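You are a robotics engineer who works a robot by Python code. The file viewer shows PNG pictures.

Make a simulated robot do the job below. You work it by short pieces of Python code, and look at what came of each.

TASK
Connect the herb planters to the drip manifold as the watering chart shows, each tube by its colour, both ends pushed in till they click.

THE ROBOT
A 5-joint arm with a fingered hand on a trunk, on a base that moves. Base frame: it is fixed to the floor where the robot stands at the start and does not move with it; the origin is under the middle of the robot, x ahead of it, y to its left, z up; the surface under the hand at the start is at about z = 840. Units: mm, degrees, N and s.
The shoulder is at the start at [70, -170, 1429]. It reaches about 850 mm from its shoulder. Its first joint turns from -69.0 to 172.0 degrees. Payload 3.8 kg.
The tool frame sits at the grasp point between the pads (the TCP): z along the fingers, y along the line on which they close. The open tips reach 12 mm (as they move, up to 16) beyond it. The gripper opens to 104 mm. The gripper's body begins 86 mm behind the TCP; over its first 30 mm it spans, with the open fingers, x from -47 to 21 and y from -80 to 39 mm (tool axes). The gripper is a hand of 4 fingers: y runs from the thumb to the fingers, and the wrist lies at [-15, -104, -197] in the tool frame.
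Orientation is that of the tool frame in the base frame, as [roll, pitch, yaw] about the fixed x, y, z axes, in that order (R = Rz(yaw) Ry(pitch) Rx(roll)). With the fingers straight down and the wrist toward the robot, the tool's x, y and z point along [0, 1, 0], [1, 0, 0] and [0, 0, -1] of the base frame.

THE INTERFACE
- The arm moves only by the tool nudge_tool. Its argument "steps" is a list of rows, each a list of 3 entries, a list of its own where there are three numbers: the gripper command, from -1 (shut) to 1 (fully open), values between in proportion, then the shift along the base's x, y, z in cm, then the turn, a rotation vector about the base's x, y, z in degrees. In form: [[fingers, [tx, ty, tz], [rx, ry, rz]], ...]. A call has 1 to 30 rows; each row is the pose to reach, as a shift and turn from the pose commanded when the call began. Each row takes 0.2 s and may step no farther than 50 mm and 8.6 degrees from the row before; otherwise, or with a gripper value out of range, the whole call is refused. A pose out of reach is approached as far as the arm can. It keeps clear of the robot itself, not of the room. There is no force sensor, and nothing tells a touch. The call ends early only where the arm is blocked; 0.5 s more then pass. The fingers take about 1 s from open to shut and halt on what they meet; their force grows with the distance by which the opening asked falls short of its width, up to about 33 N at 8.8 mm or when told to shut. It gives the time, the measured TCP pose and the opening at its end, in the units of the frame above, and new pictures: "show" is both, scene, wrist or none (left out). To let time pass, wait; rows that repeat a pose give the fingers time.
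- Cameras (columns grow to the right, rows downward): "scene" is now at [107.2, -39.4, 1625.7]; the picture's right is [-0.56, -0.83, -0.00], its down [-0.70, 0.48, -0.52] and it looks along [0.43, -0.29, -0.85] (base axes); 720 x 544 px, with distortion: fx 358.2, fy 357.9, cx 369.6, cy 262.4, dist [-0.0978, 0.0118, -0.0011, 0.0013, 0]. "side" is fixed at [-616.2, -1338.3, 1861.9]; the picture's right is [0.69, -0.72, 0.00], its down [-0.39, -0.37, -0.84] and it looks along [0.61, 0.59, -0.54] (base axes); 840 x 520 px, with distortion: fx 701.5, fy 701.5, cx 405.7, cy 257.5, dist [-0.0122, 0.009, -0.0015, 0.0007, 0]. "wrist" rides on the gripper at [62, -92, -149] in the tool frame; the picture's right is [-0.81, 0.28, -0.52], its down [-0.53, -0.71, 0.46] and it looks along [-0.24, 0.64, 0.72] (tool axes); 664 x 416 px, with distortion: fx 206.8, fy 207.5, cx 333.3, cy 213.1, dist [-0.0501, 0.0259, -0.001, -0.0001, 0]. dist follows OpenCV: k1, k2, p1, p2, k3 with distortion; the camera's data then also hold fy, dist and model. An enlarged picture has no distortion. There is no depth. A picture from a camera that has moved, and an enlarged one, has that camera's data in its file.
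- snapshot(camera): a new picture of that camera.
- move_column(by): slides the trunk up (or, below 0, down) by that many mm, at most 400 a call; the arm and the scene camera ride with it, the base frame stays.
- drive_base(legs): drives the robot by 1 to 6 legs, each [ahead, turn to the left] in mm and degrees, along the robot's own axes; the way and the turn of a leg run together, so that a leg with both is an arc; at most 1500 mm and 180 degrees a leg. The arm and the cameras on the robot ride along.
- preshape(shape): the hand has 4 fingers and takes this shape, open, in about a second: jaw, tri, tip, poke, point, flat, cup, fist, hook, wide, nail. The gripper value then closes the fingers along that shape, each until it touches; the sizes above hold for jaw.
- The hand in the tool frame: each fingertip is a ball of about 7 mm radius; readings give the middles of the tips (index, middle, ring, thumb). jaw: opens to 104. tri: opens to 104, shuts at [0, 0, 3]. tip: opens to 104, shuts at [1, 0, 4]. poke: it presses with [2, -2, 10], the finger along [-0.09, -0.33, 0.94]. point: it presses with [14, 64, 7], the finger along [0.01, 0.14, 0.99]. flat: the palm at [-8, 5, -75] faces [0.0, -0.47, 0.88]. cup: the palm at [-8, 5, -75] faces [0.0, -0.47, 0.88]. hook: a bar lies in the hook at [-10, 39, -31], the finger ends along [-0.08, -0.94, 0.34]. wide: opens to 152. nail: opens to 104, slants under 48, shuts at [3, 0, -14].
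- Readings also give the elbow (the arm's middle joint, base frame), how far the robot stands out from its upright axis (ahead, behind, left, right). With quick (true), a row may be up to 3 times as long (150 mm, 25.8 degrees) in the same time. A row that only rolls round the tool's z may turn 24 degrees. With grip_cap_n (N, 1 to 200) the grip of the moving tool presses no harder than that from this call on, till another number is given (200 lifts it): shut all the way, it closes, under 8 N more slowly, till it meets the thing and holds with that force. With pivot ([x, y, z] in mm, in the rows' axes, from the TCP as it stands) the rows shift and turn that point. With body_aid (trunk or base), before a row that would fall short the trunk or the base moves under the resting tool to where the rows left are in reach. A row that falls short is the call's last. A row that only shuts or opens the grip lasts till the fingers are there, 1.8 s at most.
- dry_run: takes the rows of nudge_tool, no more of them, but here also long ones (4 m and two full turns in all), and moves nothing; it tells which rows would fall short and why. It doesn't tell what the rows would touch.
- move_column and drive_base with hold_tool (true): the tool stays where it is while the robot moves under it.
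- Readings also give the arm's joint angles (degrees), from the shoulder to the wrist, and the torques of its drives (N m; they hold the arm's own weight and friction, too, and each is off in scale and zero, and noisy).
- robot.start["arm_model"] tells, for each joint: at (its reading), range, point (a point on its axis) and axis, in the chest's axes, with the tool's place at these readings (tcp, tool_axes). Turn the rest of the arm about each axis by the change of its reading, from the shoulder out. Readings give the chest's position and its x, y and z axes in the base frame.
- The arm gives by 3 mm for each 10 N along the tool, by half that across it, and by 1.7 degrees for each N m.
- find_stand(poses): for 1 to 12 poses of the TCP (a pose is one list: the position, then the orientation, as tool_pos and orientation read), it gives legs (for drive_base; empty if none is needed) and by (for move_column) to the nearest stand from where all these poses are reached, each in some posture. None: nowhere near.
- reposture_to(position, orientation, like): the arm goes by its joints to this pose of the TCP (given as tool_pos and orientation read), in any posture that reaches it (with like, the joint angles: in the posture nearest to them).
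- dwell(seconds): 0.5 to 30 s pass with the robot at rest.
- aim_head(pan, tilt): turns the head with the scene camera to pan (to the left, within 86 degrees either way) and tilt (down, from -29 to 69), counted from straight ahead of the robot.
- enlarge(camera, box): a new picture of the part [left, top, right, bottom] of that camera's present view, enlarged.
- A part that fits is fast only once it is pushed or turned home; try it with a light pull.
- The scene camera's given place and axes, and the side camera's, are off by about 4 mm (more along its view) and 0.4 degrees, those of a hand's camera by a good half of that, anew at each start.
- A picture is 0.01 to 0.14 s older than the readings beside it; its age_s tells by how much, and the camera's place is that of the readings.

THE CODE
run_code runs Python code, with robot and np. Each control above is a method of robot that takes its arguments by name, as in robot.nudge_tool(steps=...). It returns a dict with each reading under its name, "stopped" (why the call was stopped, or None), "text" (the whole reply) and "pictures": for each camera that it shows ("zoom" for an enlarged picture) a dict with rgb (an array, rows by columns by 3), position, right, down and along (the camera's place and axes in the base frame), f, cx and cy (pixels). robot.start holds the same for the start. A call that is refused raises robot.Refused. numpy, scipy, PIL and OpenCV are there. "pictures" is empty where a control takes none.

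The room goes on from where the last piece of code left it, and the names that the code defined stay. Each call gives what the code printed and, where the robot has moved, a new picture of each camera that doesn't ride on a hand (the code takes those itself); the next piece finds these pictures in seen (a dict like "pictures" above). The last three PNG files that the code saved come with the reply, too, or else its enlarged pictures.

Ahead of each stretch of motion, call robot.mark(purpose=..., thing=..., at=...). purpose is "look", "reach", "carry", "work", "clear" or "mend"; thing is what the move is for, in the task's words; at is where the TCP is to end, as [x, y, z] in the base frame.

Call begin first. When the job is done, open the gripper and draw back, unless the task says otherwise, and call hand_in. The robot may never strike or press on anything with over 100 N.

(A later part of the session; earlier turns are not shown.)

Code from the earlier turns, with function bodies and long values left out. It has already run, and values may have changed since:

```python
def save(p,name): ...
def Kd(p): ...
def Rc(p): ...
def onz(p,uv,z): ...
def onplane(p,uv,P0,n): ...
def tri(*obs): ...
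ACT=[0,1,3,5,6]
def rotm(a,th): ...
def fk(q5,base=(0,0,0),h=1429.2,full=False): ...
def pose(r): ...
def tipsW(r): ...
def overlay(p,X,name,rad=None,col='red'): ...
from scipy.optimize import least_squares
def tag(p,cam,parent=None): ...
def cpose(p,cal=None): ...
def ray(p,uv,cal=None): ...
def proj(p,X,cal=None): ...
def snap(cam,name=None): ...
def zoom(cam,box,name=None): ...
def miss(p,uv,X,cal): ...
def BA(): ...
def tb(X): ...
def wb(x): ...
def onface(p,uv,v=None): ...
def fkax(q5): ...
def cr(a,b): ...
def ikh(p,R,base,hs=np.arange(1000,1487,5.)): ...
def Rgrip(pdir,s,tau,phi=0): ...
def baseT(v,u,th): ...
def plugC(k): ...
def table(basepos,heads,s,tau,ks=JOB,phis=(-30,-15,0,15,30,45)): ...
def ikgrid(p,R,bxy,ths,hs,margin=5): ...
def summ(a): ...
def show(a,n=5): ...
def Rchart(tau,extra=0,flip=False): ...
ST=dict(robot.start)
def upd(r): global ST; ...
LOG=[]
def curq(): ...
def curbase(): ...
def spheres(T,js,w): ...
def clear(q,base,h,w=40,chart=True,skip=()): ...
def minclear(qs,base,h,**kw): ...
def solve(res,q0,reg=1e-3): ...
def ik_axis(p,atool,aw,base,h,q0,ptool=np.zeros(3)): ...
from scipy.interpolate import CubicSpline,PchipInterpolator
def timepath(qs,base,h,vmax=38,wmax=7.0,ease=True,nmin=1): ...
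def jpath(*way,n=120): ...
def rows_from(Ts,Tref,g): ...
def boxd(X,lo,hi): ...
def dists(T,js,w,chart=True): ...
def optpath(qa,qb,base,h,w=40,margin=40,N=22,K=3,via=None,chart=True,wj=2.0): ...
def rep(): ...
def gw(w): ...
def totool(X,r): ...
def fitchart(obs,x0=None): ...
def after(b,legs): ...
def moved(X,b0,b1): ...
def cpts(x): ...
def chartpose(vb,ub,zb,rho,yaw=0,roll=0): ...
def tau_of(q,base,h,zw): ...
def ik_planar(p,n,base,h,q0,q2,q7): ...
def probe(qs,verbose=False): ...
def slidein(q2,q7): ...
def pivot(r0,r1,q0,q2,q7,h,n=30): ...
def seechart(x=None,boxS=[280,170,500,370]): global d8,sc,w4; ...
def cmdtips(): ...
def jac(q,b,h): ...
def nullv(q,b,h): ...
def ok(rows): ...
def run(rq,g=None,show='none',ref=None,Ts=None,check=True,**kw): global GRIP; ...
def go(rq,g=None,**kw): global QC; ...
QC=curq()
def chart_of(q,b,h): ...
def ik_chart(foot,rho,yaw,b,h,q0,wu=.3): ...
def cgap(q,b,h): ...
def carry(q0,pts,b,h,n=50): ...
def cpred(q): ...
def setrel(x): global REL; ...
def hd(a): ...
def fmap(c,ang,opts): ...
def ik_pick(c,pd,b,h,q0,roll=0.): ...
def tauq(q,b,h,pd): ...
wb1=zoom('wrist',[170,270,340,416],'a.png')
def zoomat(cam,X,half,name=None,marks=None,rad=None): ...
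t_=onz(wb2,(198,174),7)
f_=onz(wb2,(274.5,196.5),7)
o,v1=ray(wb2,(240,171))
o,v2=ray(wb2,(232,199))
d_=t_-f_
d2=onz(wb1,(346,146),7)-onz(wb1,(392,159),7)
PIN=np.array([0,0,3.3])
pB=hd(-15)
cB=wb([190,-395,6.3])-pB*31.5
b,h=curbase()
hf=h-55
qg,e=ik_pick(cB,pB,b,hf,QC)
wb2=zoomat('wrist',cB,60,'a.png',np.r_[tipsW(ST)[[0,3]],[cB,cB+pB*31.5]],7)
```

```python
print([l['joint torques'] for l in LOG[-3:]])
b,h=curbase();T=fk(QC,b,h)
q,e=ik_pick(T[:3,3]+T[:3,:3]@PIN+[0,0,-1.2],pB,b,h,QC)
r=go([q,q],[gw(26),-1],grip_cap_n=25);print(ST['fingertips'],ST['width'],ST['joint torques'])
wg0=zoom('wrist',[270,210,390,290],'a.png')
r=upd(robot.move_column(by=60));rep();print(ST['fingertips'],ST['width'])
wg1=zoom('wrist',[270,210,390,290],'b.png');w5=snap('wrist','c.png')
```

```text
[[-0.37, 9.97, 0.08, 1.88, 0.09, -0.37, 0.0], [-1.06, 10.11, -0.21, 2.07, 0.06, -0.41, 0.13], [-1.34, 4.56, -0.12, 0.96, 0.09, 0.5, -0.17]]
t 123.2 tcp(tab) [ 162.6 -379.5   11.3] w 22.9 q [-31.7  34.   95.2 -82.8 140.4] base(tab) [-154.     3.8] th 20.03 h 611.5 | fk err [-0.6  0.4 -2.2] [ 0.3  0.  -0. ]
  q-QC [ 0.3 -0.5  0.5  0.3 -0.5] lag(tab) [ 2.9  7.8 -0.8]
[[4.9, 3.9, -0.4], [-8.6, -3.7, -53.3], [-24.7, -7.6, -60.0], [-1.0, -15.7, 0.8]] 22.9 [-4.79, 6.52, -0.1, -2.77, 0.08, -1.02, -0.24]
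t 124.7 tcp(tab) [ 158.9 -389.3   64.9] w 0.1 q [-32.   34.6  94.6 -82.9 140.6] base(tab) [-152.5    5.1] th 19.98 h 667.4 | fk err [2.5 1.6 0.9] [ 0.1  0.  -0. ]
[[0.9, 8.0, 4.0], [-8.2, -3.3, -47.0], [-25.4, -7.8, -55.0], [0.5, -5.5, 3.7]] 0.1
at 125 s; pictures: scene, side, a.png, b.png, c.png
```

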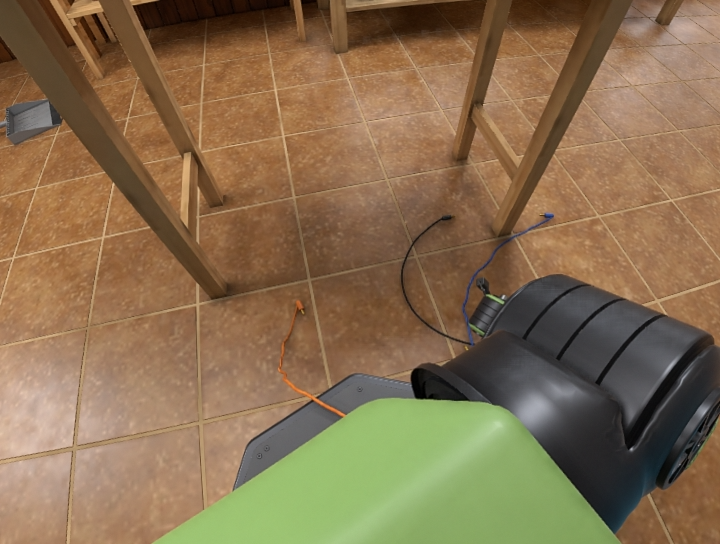

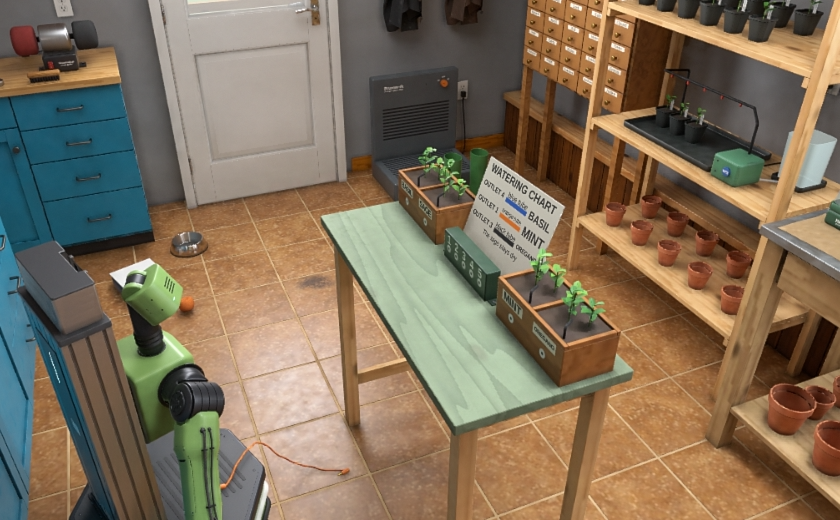

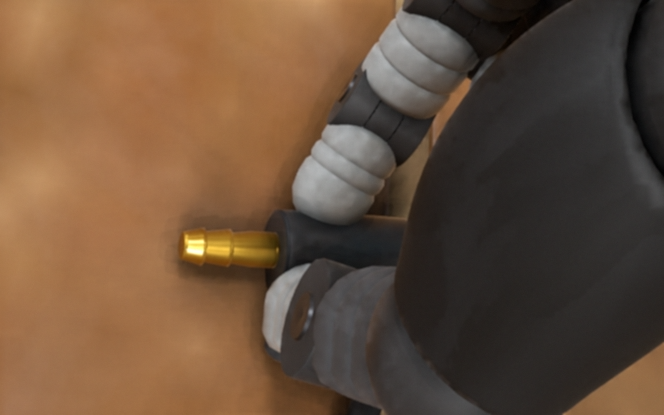

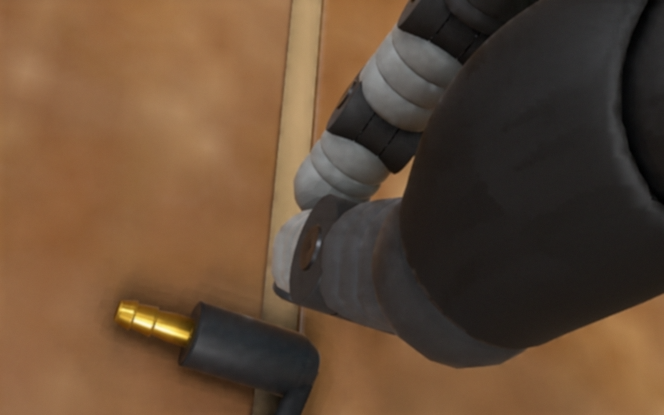

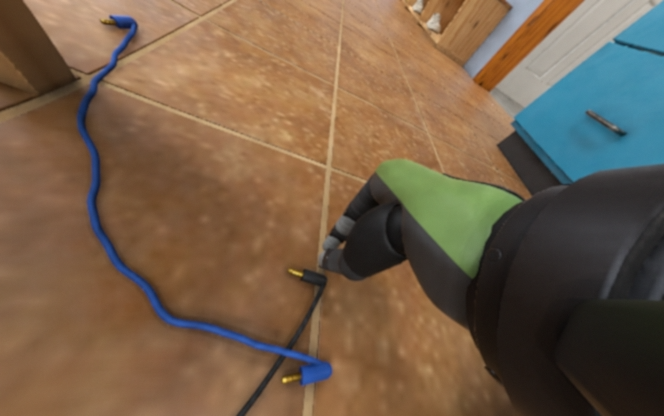

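```python
t_=onz(wg1,(118,314),6.5);f_=onz(wg1,(190.5,333),6.5);r_=onz(wg1,(316,364),6.5)
def ang(d): d=tb(d);return np.degrees(np.arctan2(d[1],d[0]))
print(tb(t_),tb(f_),tb(r_),ang(t_-f_),ang(t_-r_),np.linalg.norm(t_-r_))
r=upd(robot.preshape(shape='nail'));GRIP=1.;print(ST['fingertips'],ST['width'])
b,h=curbase()
pB=hd(ang(t_-r_));cB=t_-pB*31.5
PIN=np.array([2,0,-5.])
qg,e=ik_pick(cB+[0,0,58],pB,b,h,QC);print(qg,e,tauq(qg,b,h,pB))
r=go(list(np.linspace(QC,qg,5)[1:]),[gw(80),gw(55),gw(35),gw(24)]);print(ST['fingertips'],ST['width'])
wg1=zoom('wrist',[270,190,390,290]);overlay(wg1,tipsW(ST)[[0,3]],'a.png',7)
```

```text
[ 182.1 -385.9    6.5] [ 166.6 -384.9    6.5] [ 138.3 -383.4    6.5] -3.726305837984636 -3.208252643022105 43.81883208444521
[[0.1, 54.8, 3.4], [-8.2, -3.3, -47.0], [-25.4, -7.8, -55.0], [-0.1, -56.7, 2.3]] 96.2
[-33.2  34.7  94.5 -80.7 127.6] 1.0378565234298128e-05 0.0018684384140599307
t 127.0 tcp(tab) [ 147.6 -386.5   60.3] w 38.8 q [-33.5  34.9  94.5 -80.1 127.3] base(tab) [-152.4    5. ] th 19.99 h 667.4 | fk err [ 1.2  0.9 -0.9] [-0.   0.  -0.1]
  q-QC [-0.3  0.2  0.   0.6 -0.3] lag(tab) [-0.4 -1.1 -0.1]
[[2.2, 25.1, -14.3], [-8.2, -3.3, -47.0], [-25.4, -7.8, -55.0], [1.9, -21.5, -15.1]] 38.8
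at 127 s; pictures: scene, side, a.png
```

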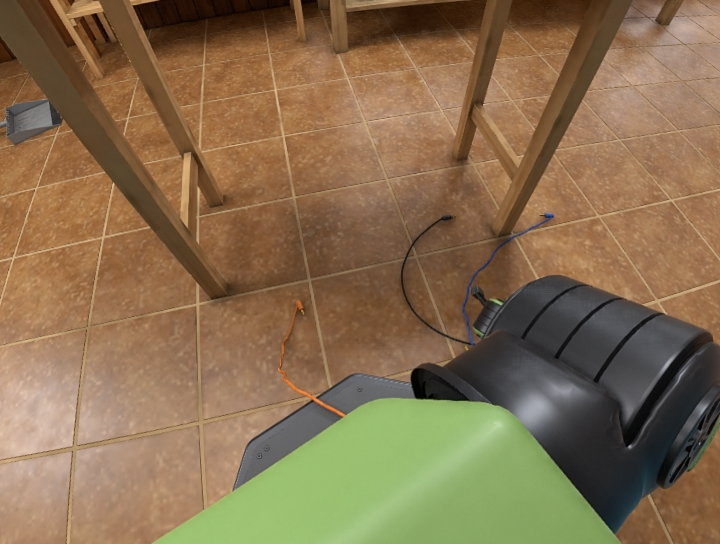

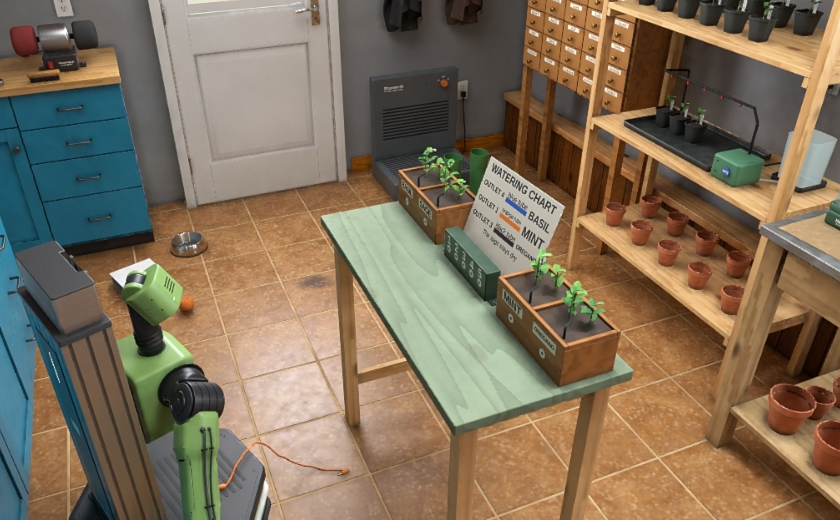

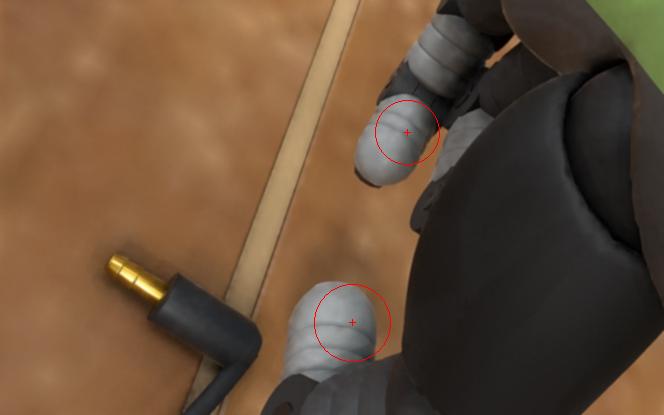

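```python
def reread():
    r=robot.snapshot(camera='wrist');return r
r=reread();print(r['text'])
PIN=np.array([2,0,-14.5])
b,h=curbase()
for hf in (600,580,560):
  for roll in (-4,0,4):
    q,e=ik_pick(cB+[0,0,2.5],pB,b,hf,QC,roll);print(hf,roll,q,e.round(2),tauq(q,b,hf,pB).round(1))
```

```text
taken
600 -4 [-38.4  36.7  97.  -72.  135.8] 0.0 7.5
600 0 [-33.7  35.   95.2 -80.7 128.2] 0.0 0.4
600 4 [-26.1  32.8  90.  -91.9 117.1] 0.0 -11.1
580 -4 [-41.8  39.4 101.9 -72.9 140.4] 0.0 9.9
580 0 [-37.5  37.5 100.6 -81.  133.2] 0.0 3.8
580 4 [-31.4  35.3  97.4 -90.7 123.8] 0.0 -5.1
560 -4 [-45.3  42.5 106.5 -73.8 145.3] 0.0 12.2
560 0 [-41.2  40.4 105.6 -81.4 138.2] 0.0 6.9
560 4 [-35.9  38.1 103.4 -90.2 129.7] 0.0 -0.5
at 127 s; pictures: none, as the robot has not moved
```

```python
hf=565.
qg,e=ik_pick(cB+[0,0,5.5],pB,b,hf,QC,-2);print(qg,e,tauq(qg,b,hf,pB))
rq=timepath(jpath(QC,qg),b,h,vmax=25,wmax=5);r=go(rq);print(ST['fingertips'],ST['width'],ST['joint torques'])
r=upd(robot.move_column(by=hf-667));rep();print(ST['fingertips'],ST['width'],tb(tipsW(ST)),ST['joint torques'])
wg1=zoom('wrist',[280,195,400,285]);overlay(wg1,np.r_[tipsW(ST)[[0,3]],[cB,cB+pB*31.5]],'a.png',7)
```

```text
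[-43.   41.1 105.7 -77.4 141.4] 2.069741271927292e-05 9.453557119438257
t 128.4 tcp(tab) [ 150.9 -385.4  100.9] w 23.8 q [-43.1  41.3 105.8 -77.4 141.2] base(tab) [-152.5    5.1] th 19.99 h 667.4 | fk err [ 1.1  0.9 -0.5] [-0.  -0.1 -0. ]
  q-QC [-0.1  0.2  0.1  0.  -0.2] lag(tab) [ 0.5 -0.6  0.7]
[[2.5, 18.9, -13.9], [-8.2, -3.3, -47.0], [-25.4, -7.8, -55.0], [1.9, -20.4, -15.0]] 23.8 [-1.92, 9.18, -0.16, 1.81, 0.09, -0.48, 0.05]
t 130.1 tcp(tab) [ 148.7 -385.7   -2.4] w 23.8 q [-43.   41.1 105.4 -77.1 141. ] base(tab) [-153.     4.3] th 19.99 h 567.5 | fk err [ 1.4 -0.3  1. ] [ 0.1 -0.1  0.1]
[[2.5, 18.9, -13.9], [-8.2, -3.3, -47.0], [-25.4, -7.8, -55.0], [1.9, -20.4, -15.0]] 23.8 [[ 148.  -405.    11.1]
 [ 133.2 -383.    42.8]
 [ 115.2 -377.8   48.1]
 [ 149.2 -365.8   13.4]] [-1.52, 8.75, 0.02, 1.76, 0.07, -0.28, 0.02]
at 130 s; pictures: scene, side, a.png
```

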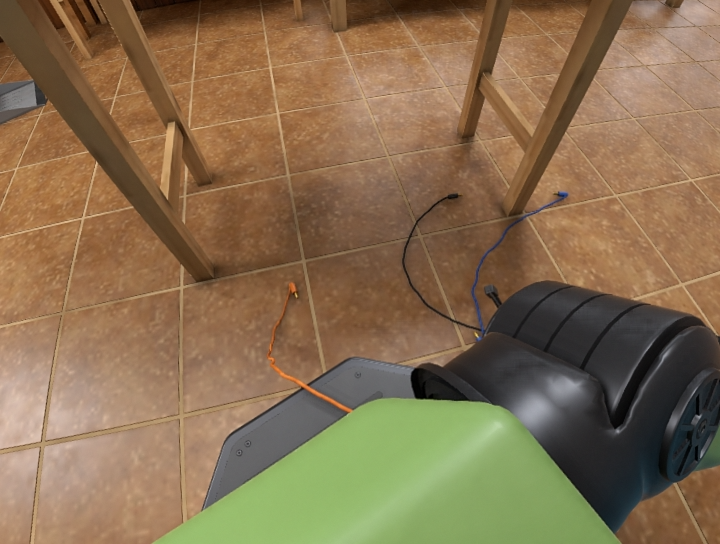

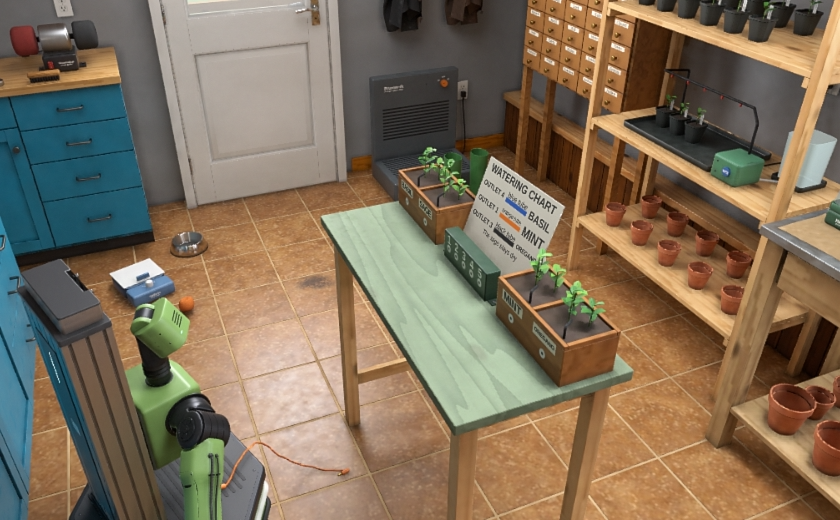

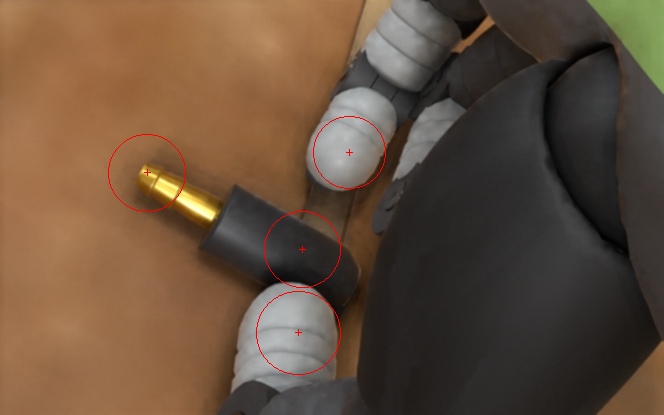

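```python
def pinw(q): T=fk(q,*curbase());return T[:3,3]+T[:3,:3]@PIN
def force(tq0,tq1):
    b,h=curbase();J=jac(curq(),b,h);A=(J[:3]*180/np.pi/1000).T
    d=(np.array(tq1)-np.array(tq0))[ACT];W=np.array([1,1,2,4,4.])
    return -np.linalg.lstsq(A*W[:,None],d*W,rcond=None)[0]
tq0=ST['joint torques'];b,h=curbase()
q,e=ik_pick(pinw(QC)+wb([1,0,-3.5]),pB,b,h,QC,-1.2)
r=go([q,q]);print(ST['fingertips'],tb(tipsW(ST))[[0,3]],ST['joint torques'],'F',tb(force(tq0,ST['joint torques'])))
wg1=zoom('wrist',[280,195,400,285]);overlay(wg1,np.r_[tipsW(ST)[[0,3]],[cB,cB+pB*31.5]],'a.png',7)
```

```text
t 131.1 tcp(tab) [ 149.8 -385.2   -3.8] w 25.0 q [-41.4  40.1 104.4 -78.4 138.8] base(tab) [-153.2    4.5] th 19.98 h 567.5 | fk err [ 1.5  0.5 -1.1] [-0.  -0.   0.1]
  q-QC [ 0.  -0.1 -0.2  0.5 -0.2] lag(tab) [ 0.1  0.3 -1.3]
[[2.5, 18.9, -13.9], [-8.2, -3.3, -47.0], [-25.4, -7.8, -55.0], [1.7, -18.9, -15.1]] [[ 149.3 -404.4    9.9]
 [ 150.4 -366.7   11.8]] [-1.58, 8.0, 0.0, 2.1, 0.07, -0.07, 0.03] F [ 0.4 -1.5  0.9]
at 131 s; pictures: scene, side, a.png
```

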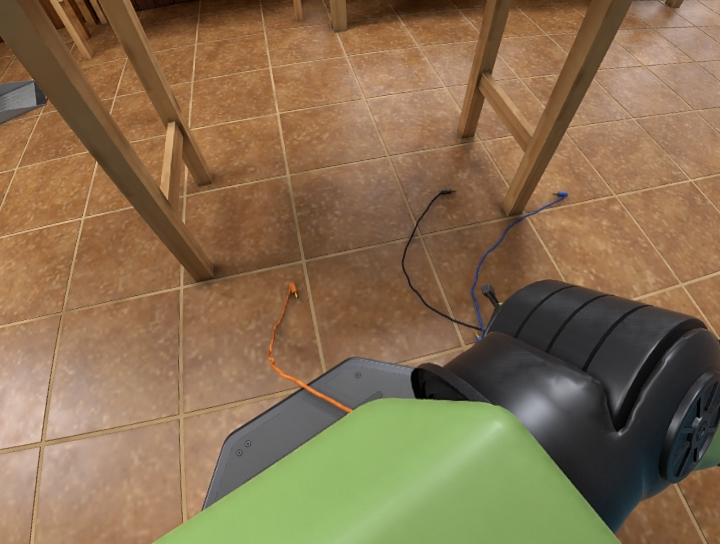

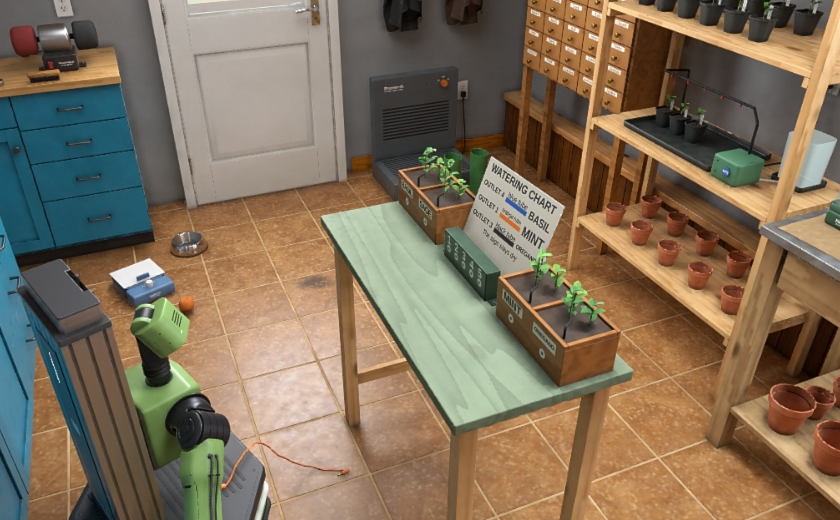

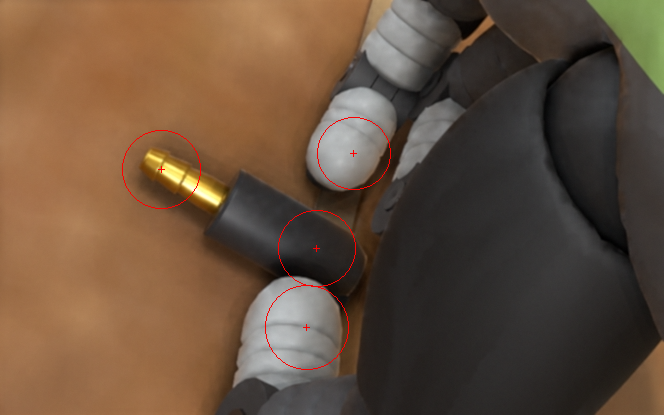

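```python
q,e=ik_pick(pinw(QC)+wb([0.5,-0.7,-1.2]),pB,b,h,QC,-1.2)
r=go([q,q],[GRIP,-1],grip_cap_n=5);print(ST['fingertips'],ST['width'],tb(tipsW(ST))[[0,3]],ST['joint torques'],'F',tb(force(tq0,ST['joint torques'])))
wg1=zoom('wrist',[280,195,400,285]);overlay(wg1,np.r_[tipsW(ST)[[0,3]]],'a.png',7)
```

```text
t 133.0 tcp(tab) [ 149.6 -384.7   -6.7] w 9.0 q [-41.2  39.9 104.1 -78.1 138.7] base(tab) [-153.2    4.4] th 19.99 h 567.3 | fk err [2.3 0.2 0. ] [-0.  -0.1 -0. ]
  q-QC [ 0.1 -0.2 -0.2  0.6 -0.2] lag(tab) [ 0.4  1.5 -1.6]
[[4.0, 8.0, -14.2], [-7.7, -3.0, -52.1], [-25.4, -7.5, -59.8], [3.4, -14.1, -16.2]] 9.0 [[ 151.2 -393.1    7.7]
 [ 151.4 -371.1   10.2]] [-2.02, 9.87, 0.05, 0.86, 0.07, -0.75, 0.06] F [-0.  3. -1.]
at 133 s; pictures: scene, side, a.png
```

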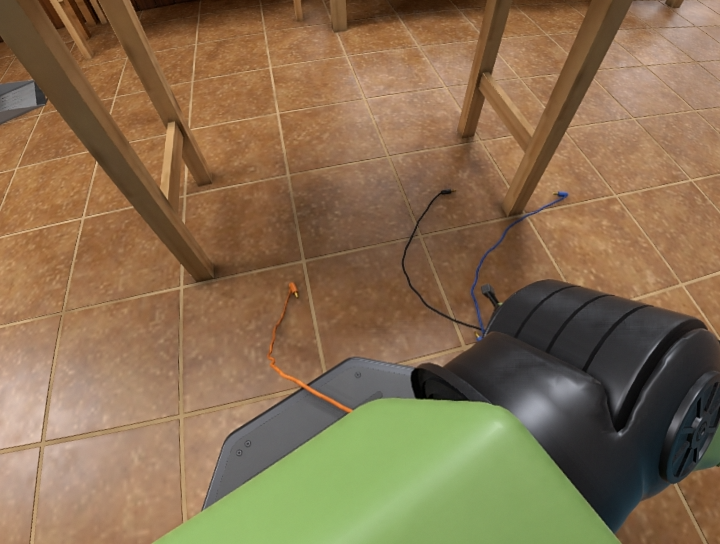

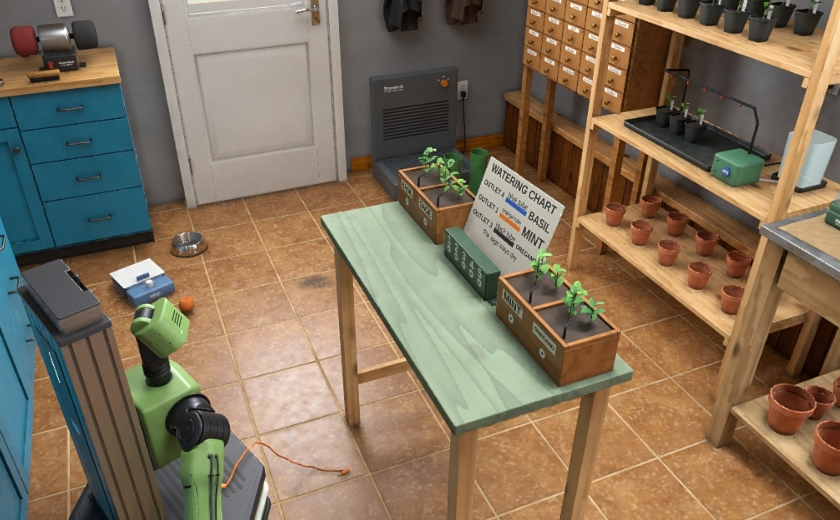

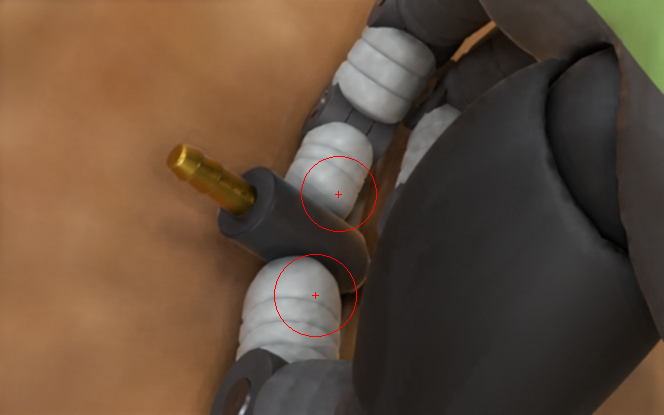

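```python
LT=15.5;LB=28.5;RB=6.5
def fitplug(obs,pin=None,x0=None,wp=1.0):
    """obs: (picture, kind, uv); kind tip/front/rear = axis points, side = a point on the body's outline"""
    def unp(x): d=np.array([np.cos(x[4])*np.cos(x[3]),np.cos(x[4])*np.sin(x[3]),np.sin(x[4])]);return x[:3],d
    def f(x):
        t,d=unp(x);r=[]
        for p,k,uv in obs:
            if k in('tip','front','rear'): r+=list(miss(p,uv,t-d*{'tip':0,'front':LT,'rear':LT+LB}[k],None)*(0.4 if k=='rear' else 1))
            else:
                o,v=ray(p,uv);n=np.cross(v,d);n/=np.linalg.norm(n);r.append(abs((t-o)@n)-(RB if k=='side' else 2.7))
        if pin is not None:
            e=pin-t;e=e-d*(e@d);r+=list(e*wp)
        return np.array(r)
    t0,d0=x0
    s=least_squares(f,np.r_[t0,np.arctan2(d0[1],d0[0]),np.arcsin(d0[2])]);t,d=unp(s.x)
    return t,d,np.sqrt(np.mean(s.fun**2))
def pinnow(): w=tipsW(ST);return (w[0]+w[3])/2
def inhand(t,d):
    T=pose(ST);tt=(t-T[:3,3])@T[:3,:3];dd=d@T[:3,:3];pn=(np.array(ST['fingertips'][0])+ST['fingertips'][3])/2
    s_=(tt-pn)@dd;off=tt-dd*s_-pn
    print('tip in tool',tt,'tau %.1f yaw %.1f'%(np.degrees(np.arctan2(dd[2],dd[0])),np.degrees(np.arcsin(dd[1]))),'grip behind tip %.1f'%s_,'axis off pinch',off)
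    return tt,dd
t_,d_,e=fitplug([(wg1,'tip',(179,155)),(wg1,'front',(246,203)),(wg1,'rear',(352,281)),(wg1,'side',(268,168)),(wg1,'side',(222,237)),(wg1,'side',(360,232))],pinnow(),(cB+pB*31+[0,0,10],pB),wp=.1)
print(tb(t_),tb(d_).round(2),e,'elev',np.degrees(np.arcsin(d_[2])),'view angle',np.degrees(np.arccos(-ray(wg1,(246,203))[1]@d_)));inhand(t_,d_)
fS=zoomat('scene',cB,25,'a.png')
```

```text
[ 183.6 -374.8   26.6] [0.9 0.1 0.4] 0.19067176806754454 elev 26.160140101255262 view angle 54.432958034470246
tip in tool [ 37.7 -12.5 -28. ] tau -18.3 yaw -9.1 grip behind tip 37.3 axis off pinch [-1.  -3.5 -1.2]
at 133 s; pictures: a.png
```

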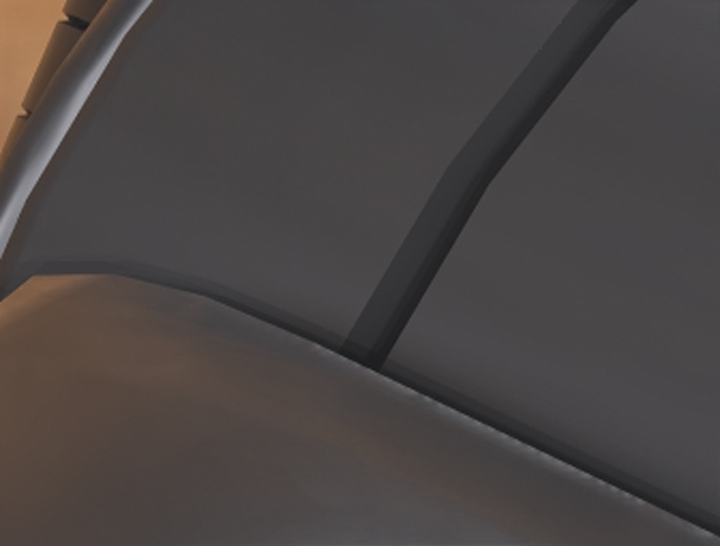

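```python
b,h=curbase();p0=pinw(QC)
for dv,du,a_ in ((60,-20,-25),(60,-20,-15),(40,-10,-20),(80,0,-20)):
    q,e=ik_pick(p0+wb([dv,du,0]),hd(a_),b,h,QC,0)
    PIN=np.array([0,0,6.]);o=[(hh,)+(lambda qq:(round(tauq(qq[0],b,hh,hd(a_))),qq[0].round()))(ik_pick(wb([150+dv,-385+du,8]),hd(a_),b,hh,QC,0)) for hh in (567,600)];PIN=np.array([2,0,-14.5])
    print(dv,du,a_,q,e.round(2),tauq(q,b,h,hd(a_)).round(1),o)
```

```text
60 -20 -25 [-27.1  37.6  93.8 -86.5 153. ] 0.0 18.6 [(567, 21, array([-30.,  39.,  99., -89., 156.])), (600, 17, array([-26.,  36.,  91., -85., 151.]))]
60 -20 -15 [-30.4  39.5  95.5 -81.5 145.9] 0.0 15.7 [(567, 18, array([-34.,  42., 101., -83., 150.])), (600, 14, array([-29.,  38.,  93., -81., 143.]))]
40 -10 -20 [-31.2  37.7  97.8 -85.8 149.7] 0.0 15.6 [(567, 18, array([-35.,  40., 103., -88., 153.])), (600, 13, array([-30.,  36.,  95., -85., 147.]))]
80 0 -20 [-23.1  36.2  93.3 -88.2 144. ] 0.0 14.4 [(567, 17, array([-26.,  38.,  99., -90., 148.])), (600, 12, array([-22.,  35.,  90., -87., 142.]))]
at 133 s; pictures: none, as the robot has not moved
```

```python
def cart(q0,pts,b,h,n=30,fn=ik_pick):
    """pts: rows (v,u,z,dir) of the pinch; smooth path"""
    pts=np.array(pts,float);d=np.r_[0,np.cumsum(np.linalg.norm(np.diff(pts,axis=0),axis=1))];f=PchipInterpolator(d,pts);qs=[np.array(q0)]
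    for s in np.linspace(0,d[-1],n)[1:]:
        w=f(s);q,e=ik_pick(wb(w[:3]),hd(w[3]),b,h,qs[-1],w[4] if len(w)>4 else 0);qs.append(q)
        if e>0.5:print('miss',w,e)
    return np.array(qs)
a0=ang(pB);p=tb(p0)
way=cart(QC,[[*p,a0,-1.2],[*(p+[0,0,9]),a0,-1],[*(p+[30,-10,11]),-13,0],[*(p+[58,-20,8]),-22,0],[*(p+[60,-20,2]),-22,0]],b,h)
rq=timepath(way,b,h,vmax=10,wmax=4);print(len(rq))
r=go(rq);print(ST['fingertips'],ST['width'],'F',tb(force(tq0,ST['joint torques'])))
wg1=zoom('wrist',[280,195,400,285],'a.png');w5=snap('wrist','b.png')
```

```text
10
t 135.3 tcp(tab) [ 213.2 -409.1   -4.3] w 5.3 q [-28.4  38.4  94.4 -84.6 150.9] base(tab) [-153.1    4.4] th 19.99 h 567.5 | fk err [ 0.9  1.1 -0.1] [ 0.  0. -0.]
  q-QC [ 0.   0.  -0.5  0.6 -0.3] lag(tab) [-0.  -1.5 -1.8]
[[3.7, 9.0, -12.3], [-8.2, -1.5, -56.7], [-24.5, -4.8, -63.8], [2.1, -13.8, -14.9]] 5.3 F [-2.1  1.7 -1.4]
at 135 s; pictures: scene, side, a.png, b.png
```

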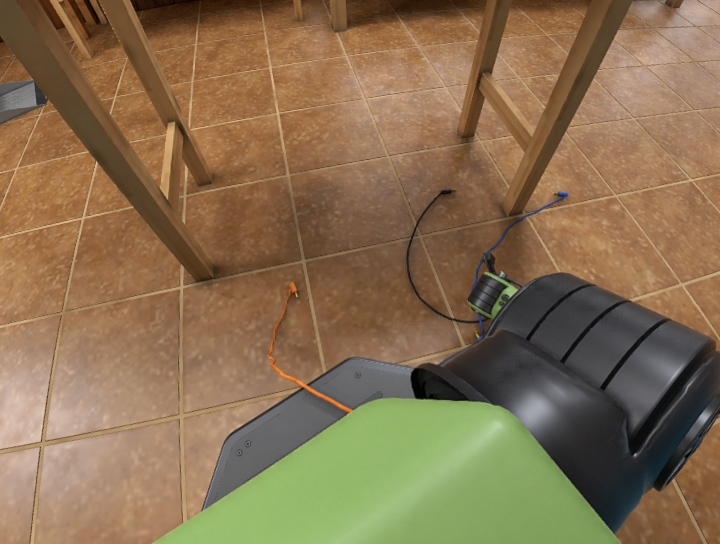

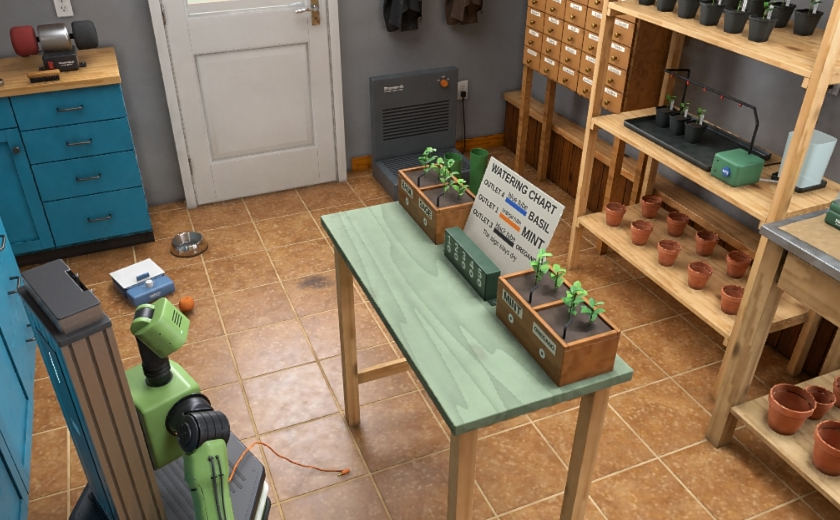

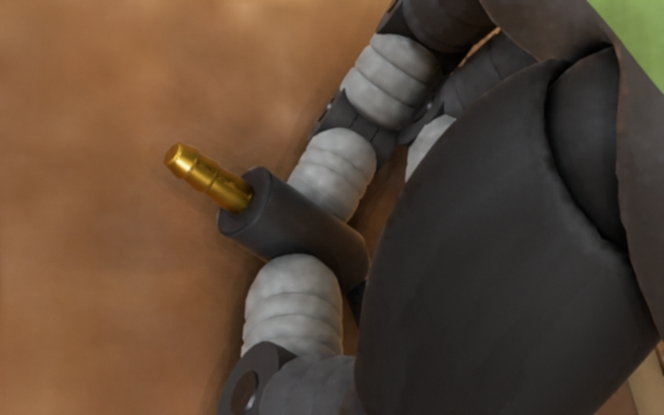

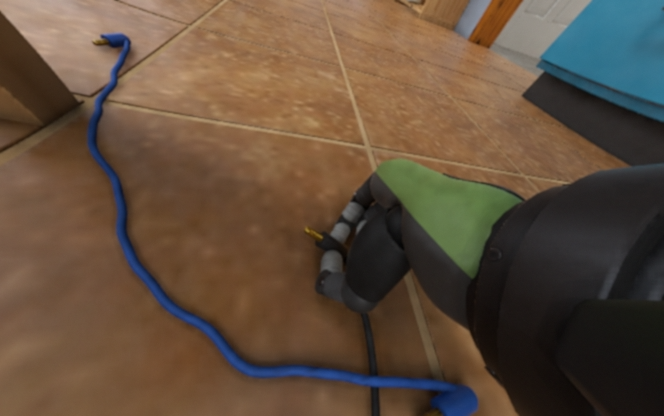

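```python
r=go([QC],[gw(30)]);print(ST['fingertips'])
r=upd(robot.move_column(by=55));rep()
r=upd(robot.preshape(shape='tip'));GRIP=1.;print(ST['fingertips'])
wg1=zoom('wrist',[250,200,400,320],'a.png');w5=snap('wrist','b.png')
```

```text
t 136.8 tcp(tab) [ 212.8 -407.8   -4.2] w 30.2 q [-28.4  38.4  94.3 -84.5 150.9] base(tab) [-153.     4.3] th 19.99 h 567.4 | fk err [ 0.6 -0.7 -0.7] [-0.1  0.  -0.1]
  q-QC [ 0.   0.  -0.6  0.7 -0.3] lag(tab) [-0.1 -1.8 -2.2]
[[1.4, 21.6, -14.1], [-8.9, -4.3, -47.2], [-25.6, -7.0, -55.9], [2.2, -23.7, -15.0]]
t 138.0 tcp(tab) [ 212.6 -408.5   50.7] w 30.1 q [-28.7  38.6  95.  -85.  151.1] base(tab) [-153.8    4.3] th 19.99 h 619.5 | fk err [ 0.1  0.9 -0.9] [ 0.1 -0.  -0.1]
[[0.6, 56.8, 2.7], [-8.9, -4.3, -47.2], [-25.6, -7.0, -55.9], [1.8, -58.6, 1.7]]
at 139 s; pictures: scene, side, a.png, b.png
```

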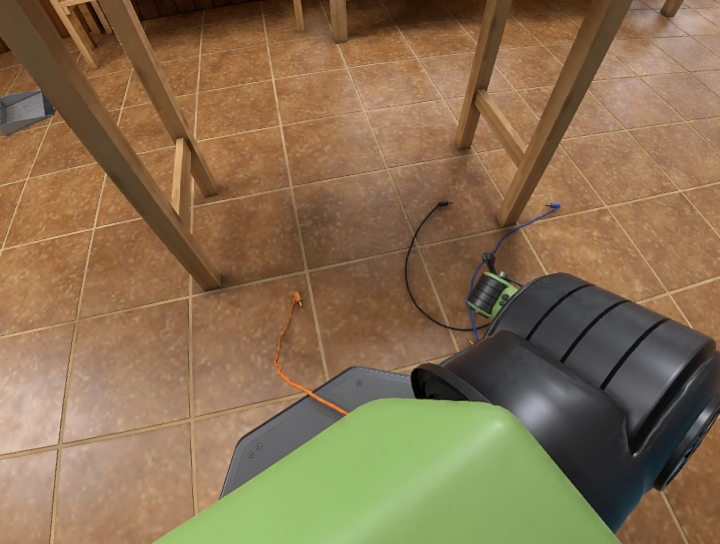

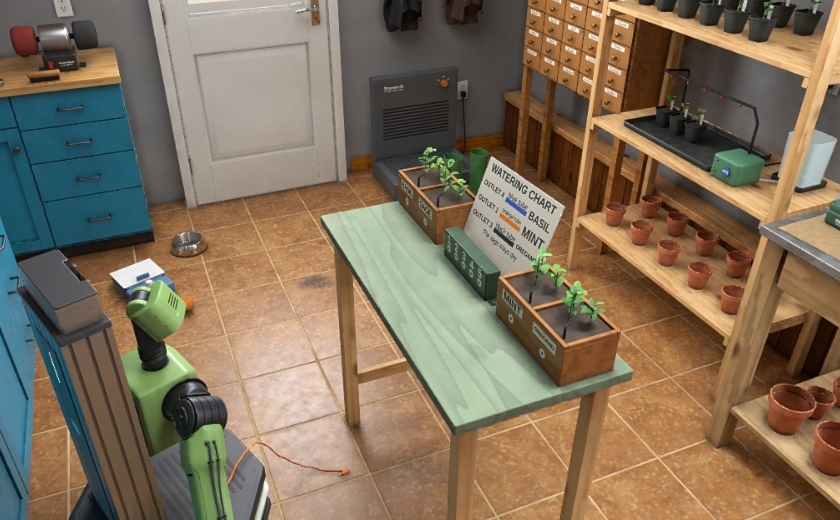

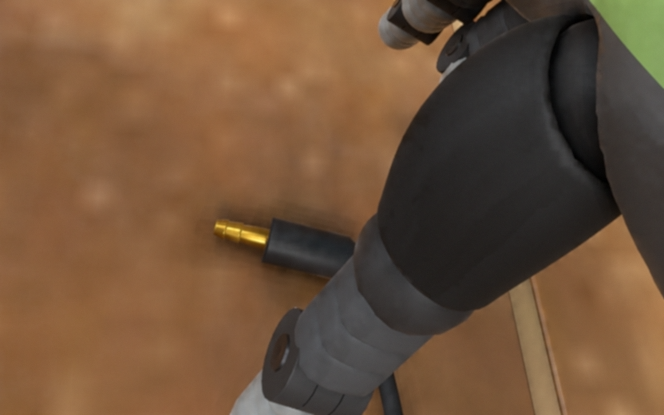

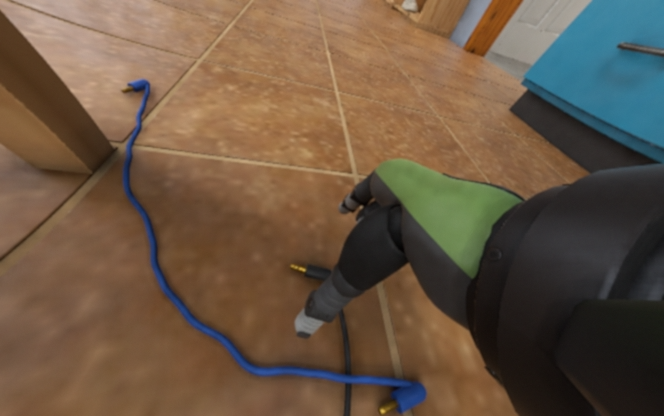

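```python
def flatplug(p,tip,pairs,z=6.5):
    """plug lying flat: tip pixel and pairs of outline pixels along the body (first pair = front rim)"""
    t=onz(p,tip,z);cs=[onz(p,(np.array(a)+np.array(c))/2,z) for a,c in pairs]
    X=np.array([t]+cs);U,S,Vt=np.linalg.svd(X-X.mean(0));d=Vt[0]*np.sign(Vt[0]@(t-cs[0]))
    t=X.mean(0)+d*((t-X.mean(0))@d);print('tip',tb(t),'dir %.1f'%ang(d),'tip-front %.1f'%((t-cs[0])@d));return t,d
t_,pB=flatplug(wg1,(216,228),[((274,218),(264,262)),((348,237),(338,278))])
PIN=np.array([0.3,0,6.]);cB=t_-pB*31.5;cB[2]=11
b,h=curbase();hf=h-40
qg,e=ik_pick(cB,pB,b,hf,QC,0);print(qg,e,tauq(qg,b,hf,pB),tb(fk(qg,b,hf)[:3,3]))
r=go(list(np.linspace(QC,qg,5)[1:]),[gw(70),gw(45),gw(30),gw(28)]);tq0=ST['joint torques']
r=upd(robot.move_column(by=-40));rep();print(ST['fingertips'],ST['width'],tb(tipsW(ST))[[0,3]],'F',tb(force(tq0,ST['joint torques'])))
wg1=zoom('wrist',[270,210,390,290]);overlay(wg1,np.r_[tipsW(ST)[[0,3]],[t_-pB*31.5,t_]],'a.png',7)
```

```text
tip [ 245.2 -413.3    6.5] dir -13.1 tip-front 16.1
[-32.5  41.   98.2 -81.1 146.6] 3.1493364423067114e-06 16.431182574488446 [ 212.5 -405.7   16.7]
t 140.3 tcp(tab) [ 212.4 -407.8   57.7] w 35.9 q [-32.7  41.3  98.3 -81.1 146.6] base(tab) [-153.8    4.4] th 19.99 h 619.4 | fk err [0.2 0.5 0.3] [-0.1  0.   0.1]
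  q-QC [-0.2  0.3  0.1 -0.   0. ] lag(tab) [-0.1 -1.6  1.3]
t 141.5 tcp(tab) [ 213.4 -408.2   18.4] w 28.2 q [-32.4  41.   97.8 -80.9 146.4] base(tab) [-154.3    4.1] th 19.99 h 581.1 | fk err [-1.2  1.3 -1. ] [-0.2  0.   0. ]
[[0.2, 20.9, 4.2], [-8.9, -4.3, -47.2], [-24.9, -6.9, -55.7], [-0.2, -22.2, 2.8]] 28.2 [[ 209.9 -428.8   14.4]
 [ 219.  -386.7   15.7]] F [-0.6  0.3  0.9]
at 141 s; pictures: scene, side, a.png
```

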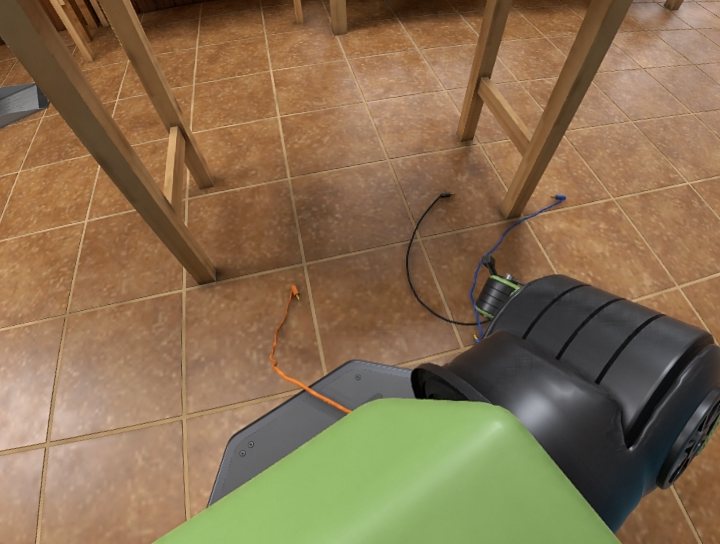

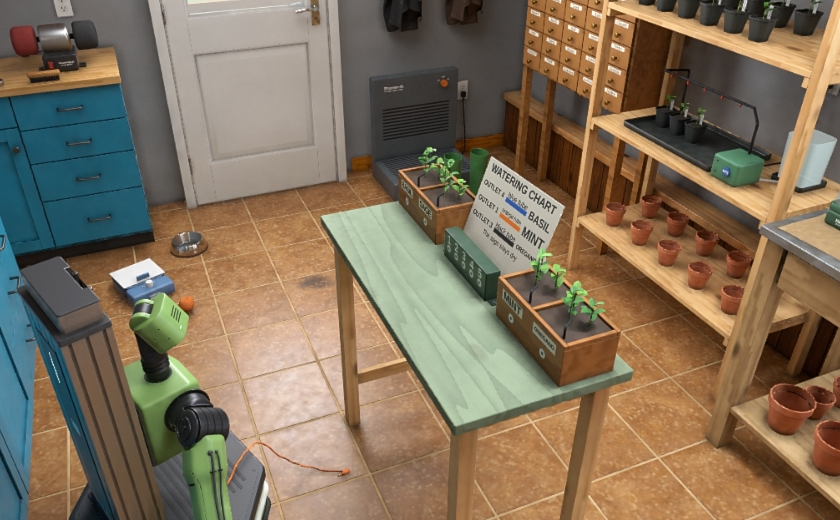

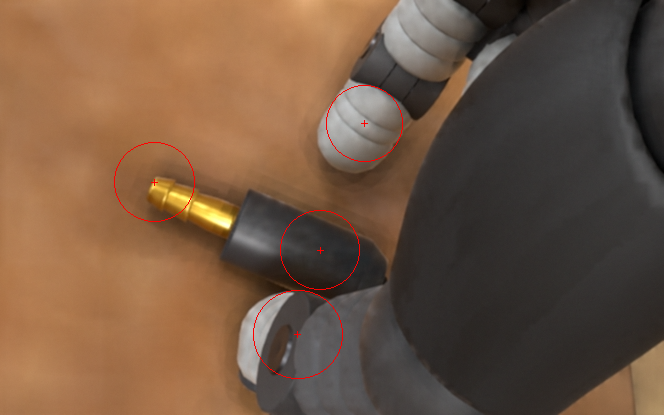

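```python
b,h=curbase();tq0=ST['joint torques']
q,e=ik_pick(pinw(QC)+wb([0.3,1.5,-4.3]),pB,b,h,QC,0)
r=go([q,q]);print(ST['fingertips'],tb(tipsW(ST))[[0,3]],'F',tb(force(tq0,ST['joint torques'])))
wg1=zoom('wrist',[270,210,390,290]);overlay(wg1,np.r_[tipsW(ST)[[0,3]],[t_-pB*31.5,t_]],'a.png',7)
```

```text
t 142.0 tcp(tab) [ 214.2 -406.3   13.7] w 28.2 q [-31.5  40.3  96.8 -80.6 144.9] base(tab) [-154.4    4.2] th 19.99 h 581.1 | fk err [-0.9  1.6 -1. ] [-0.   0.   0.1]
  q-QC [ 0.   0.  -0.4  0.5 -0.4] lag(tab) [ 0.4 -0.7 -1.4]
[[0.2, 20.9, 4.2], [-8.9, -4.3, -47.2], [-24.9, -6.9, -55.7], [-0.2, -22.2, 2.8]] [[ 210.8 -427.     9.7]
 [ 219.6 -384.8   11. ]] F [ 0.9 -0.3 -2.3]
at 142 s; pictures: scene, side, a.png
```

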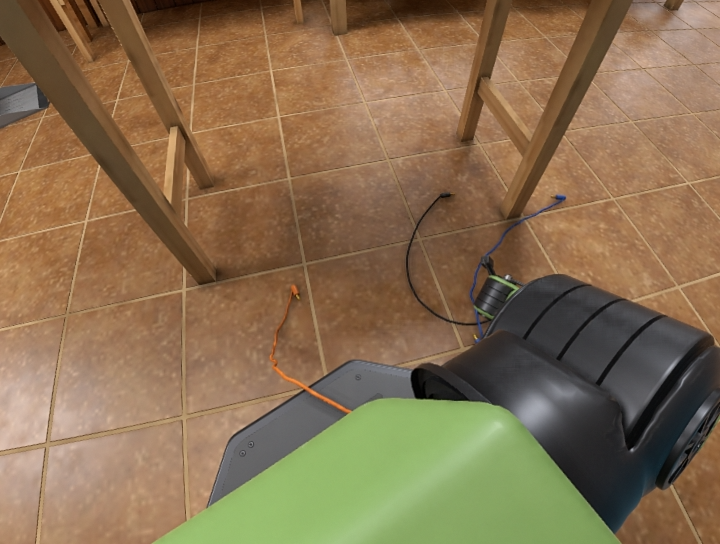

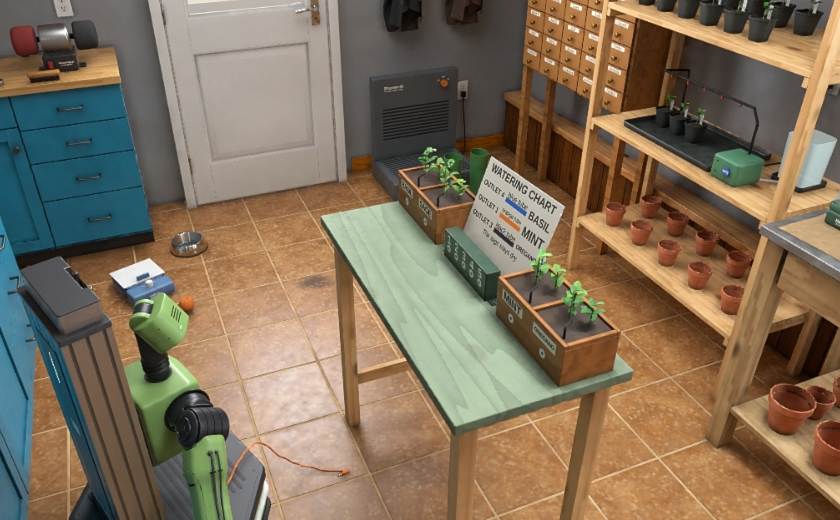

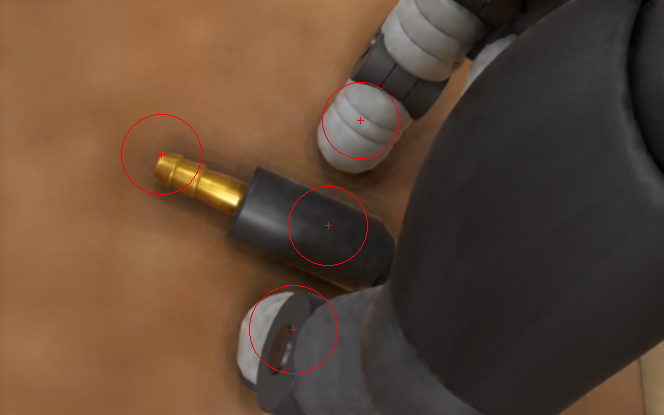

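```python
tq0=ST['joint torques']
r=go([QC],[-1],grip_cap_n=7.5);print(ST['fingertips'],ST['width'],tb(tipsW(ST))[[0,3]],'F',tb(force(tq0,ST['joint torques'])))
wg1=zoom('wrist',[270,210,390,290]);overlay(wg1,np.r_[tipsW(ST)[[0,3]]],'a.png',7)
```

```text
t 143.7 tcp(tab) [ 214.2 -406.4   14.1] w 7.9 q [-31.6  40.3  96.9 -80.7 145. ] base(tab) [-154.4    4.2] th 19.98 h 581.1 | fk err [-1.7  2.  -1.3] [-0.   0.1  0. ]
  q-QC [-0.1  0.  -0.3  0.4 -0.3] lag(tab) [-0.5 -0.7 -1.3]
[[1.0, 10.2, 3.5], [-8.8, -3.5, -51.1], [-25.1, -6.5, -59.6], [0.8, -11.5, 2.6]] 7.9 [[ 213.8 -416.8   11. ]
 [ 218.2 -395.5   11.8]] F [-0.1 -0.6  1. ]
at 144 s; pictures: scene, side, a.png
```

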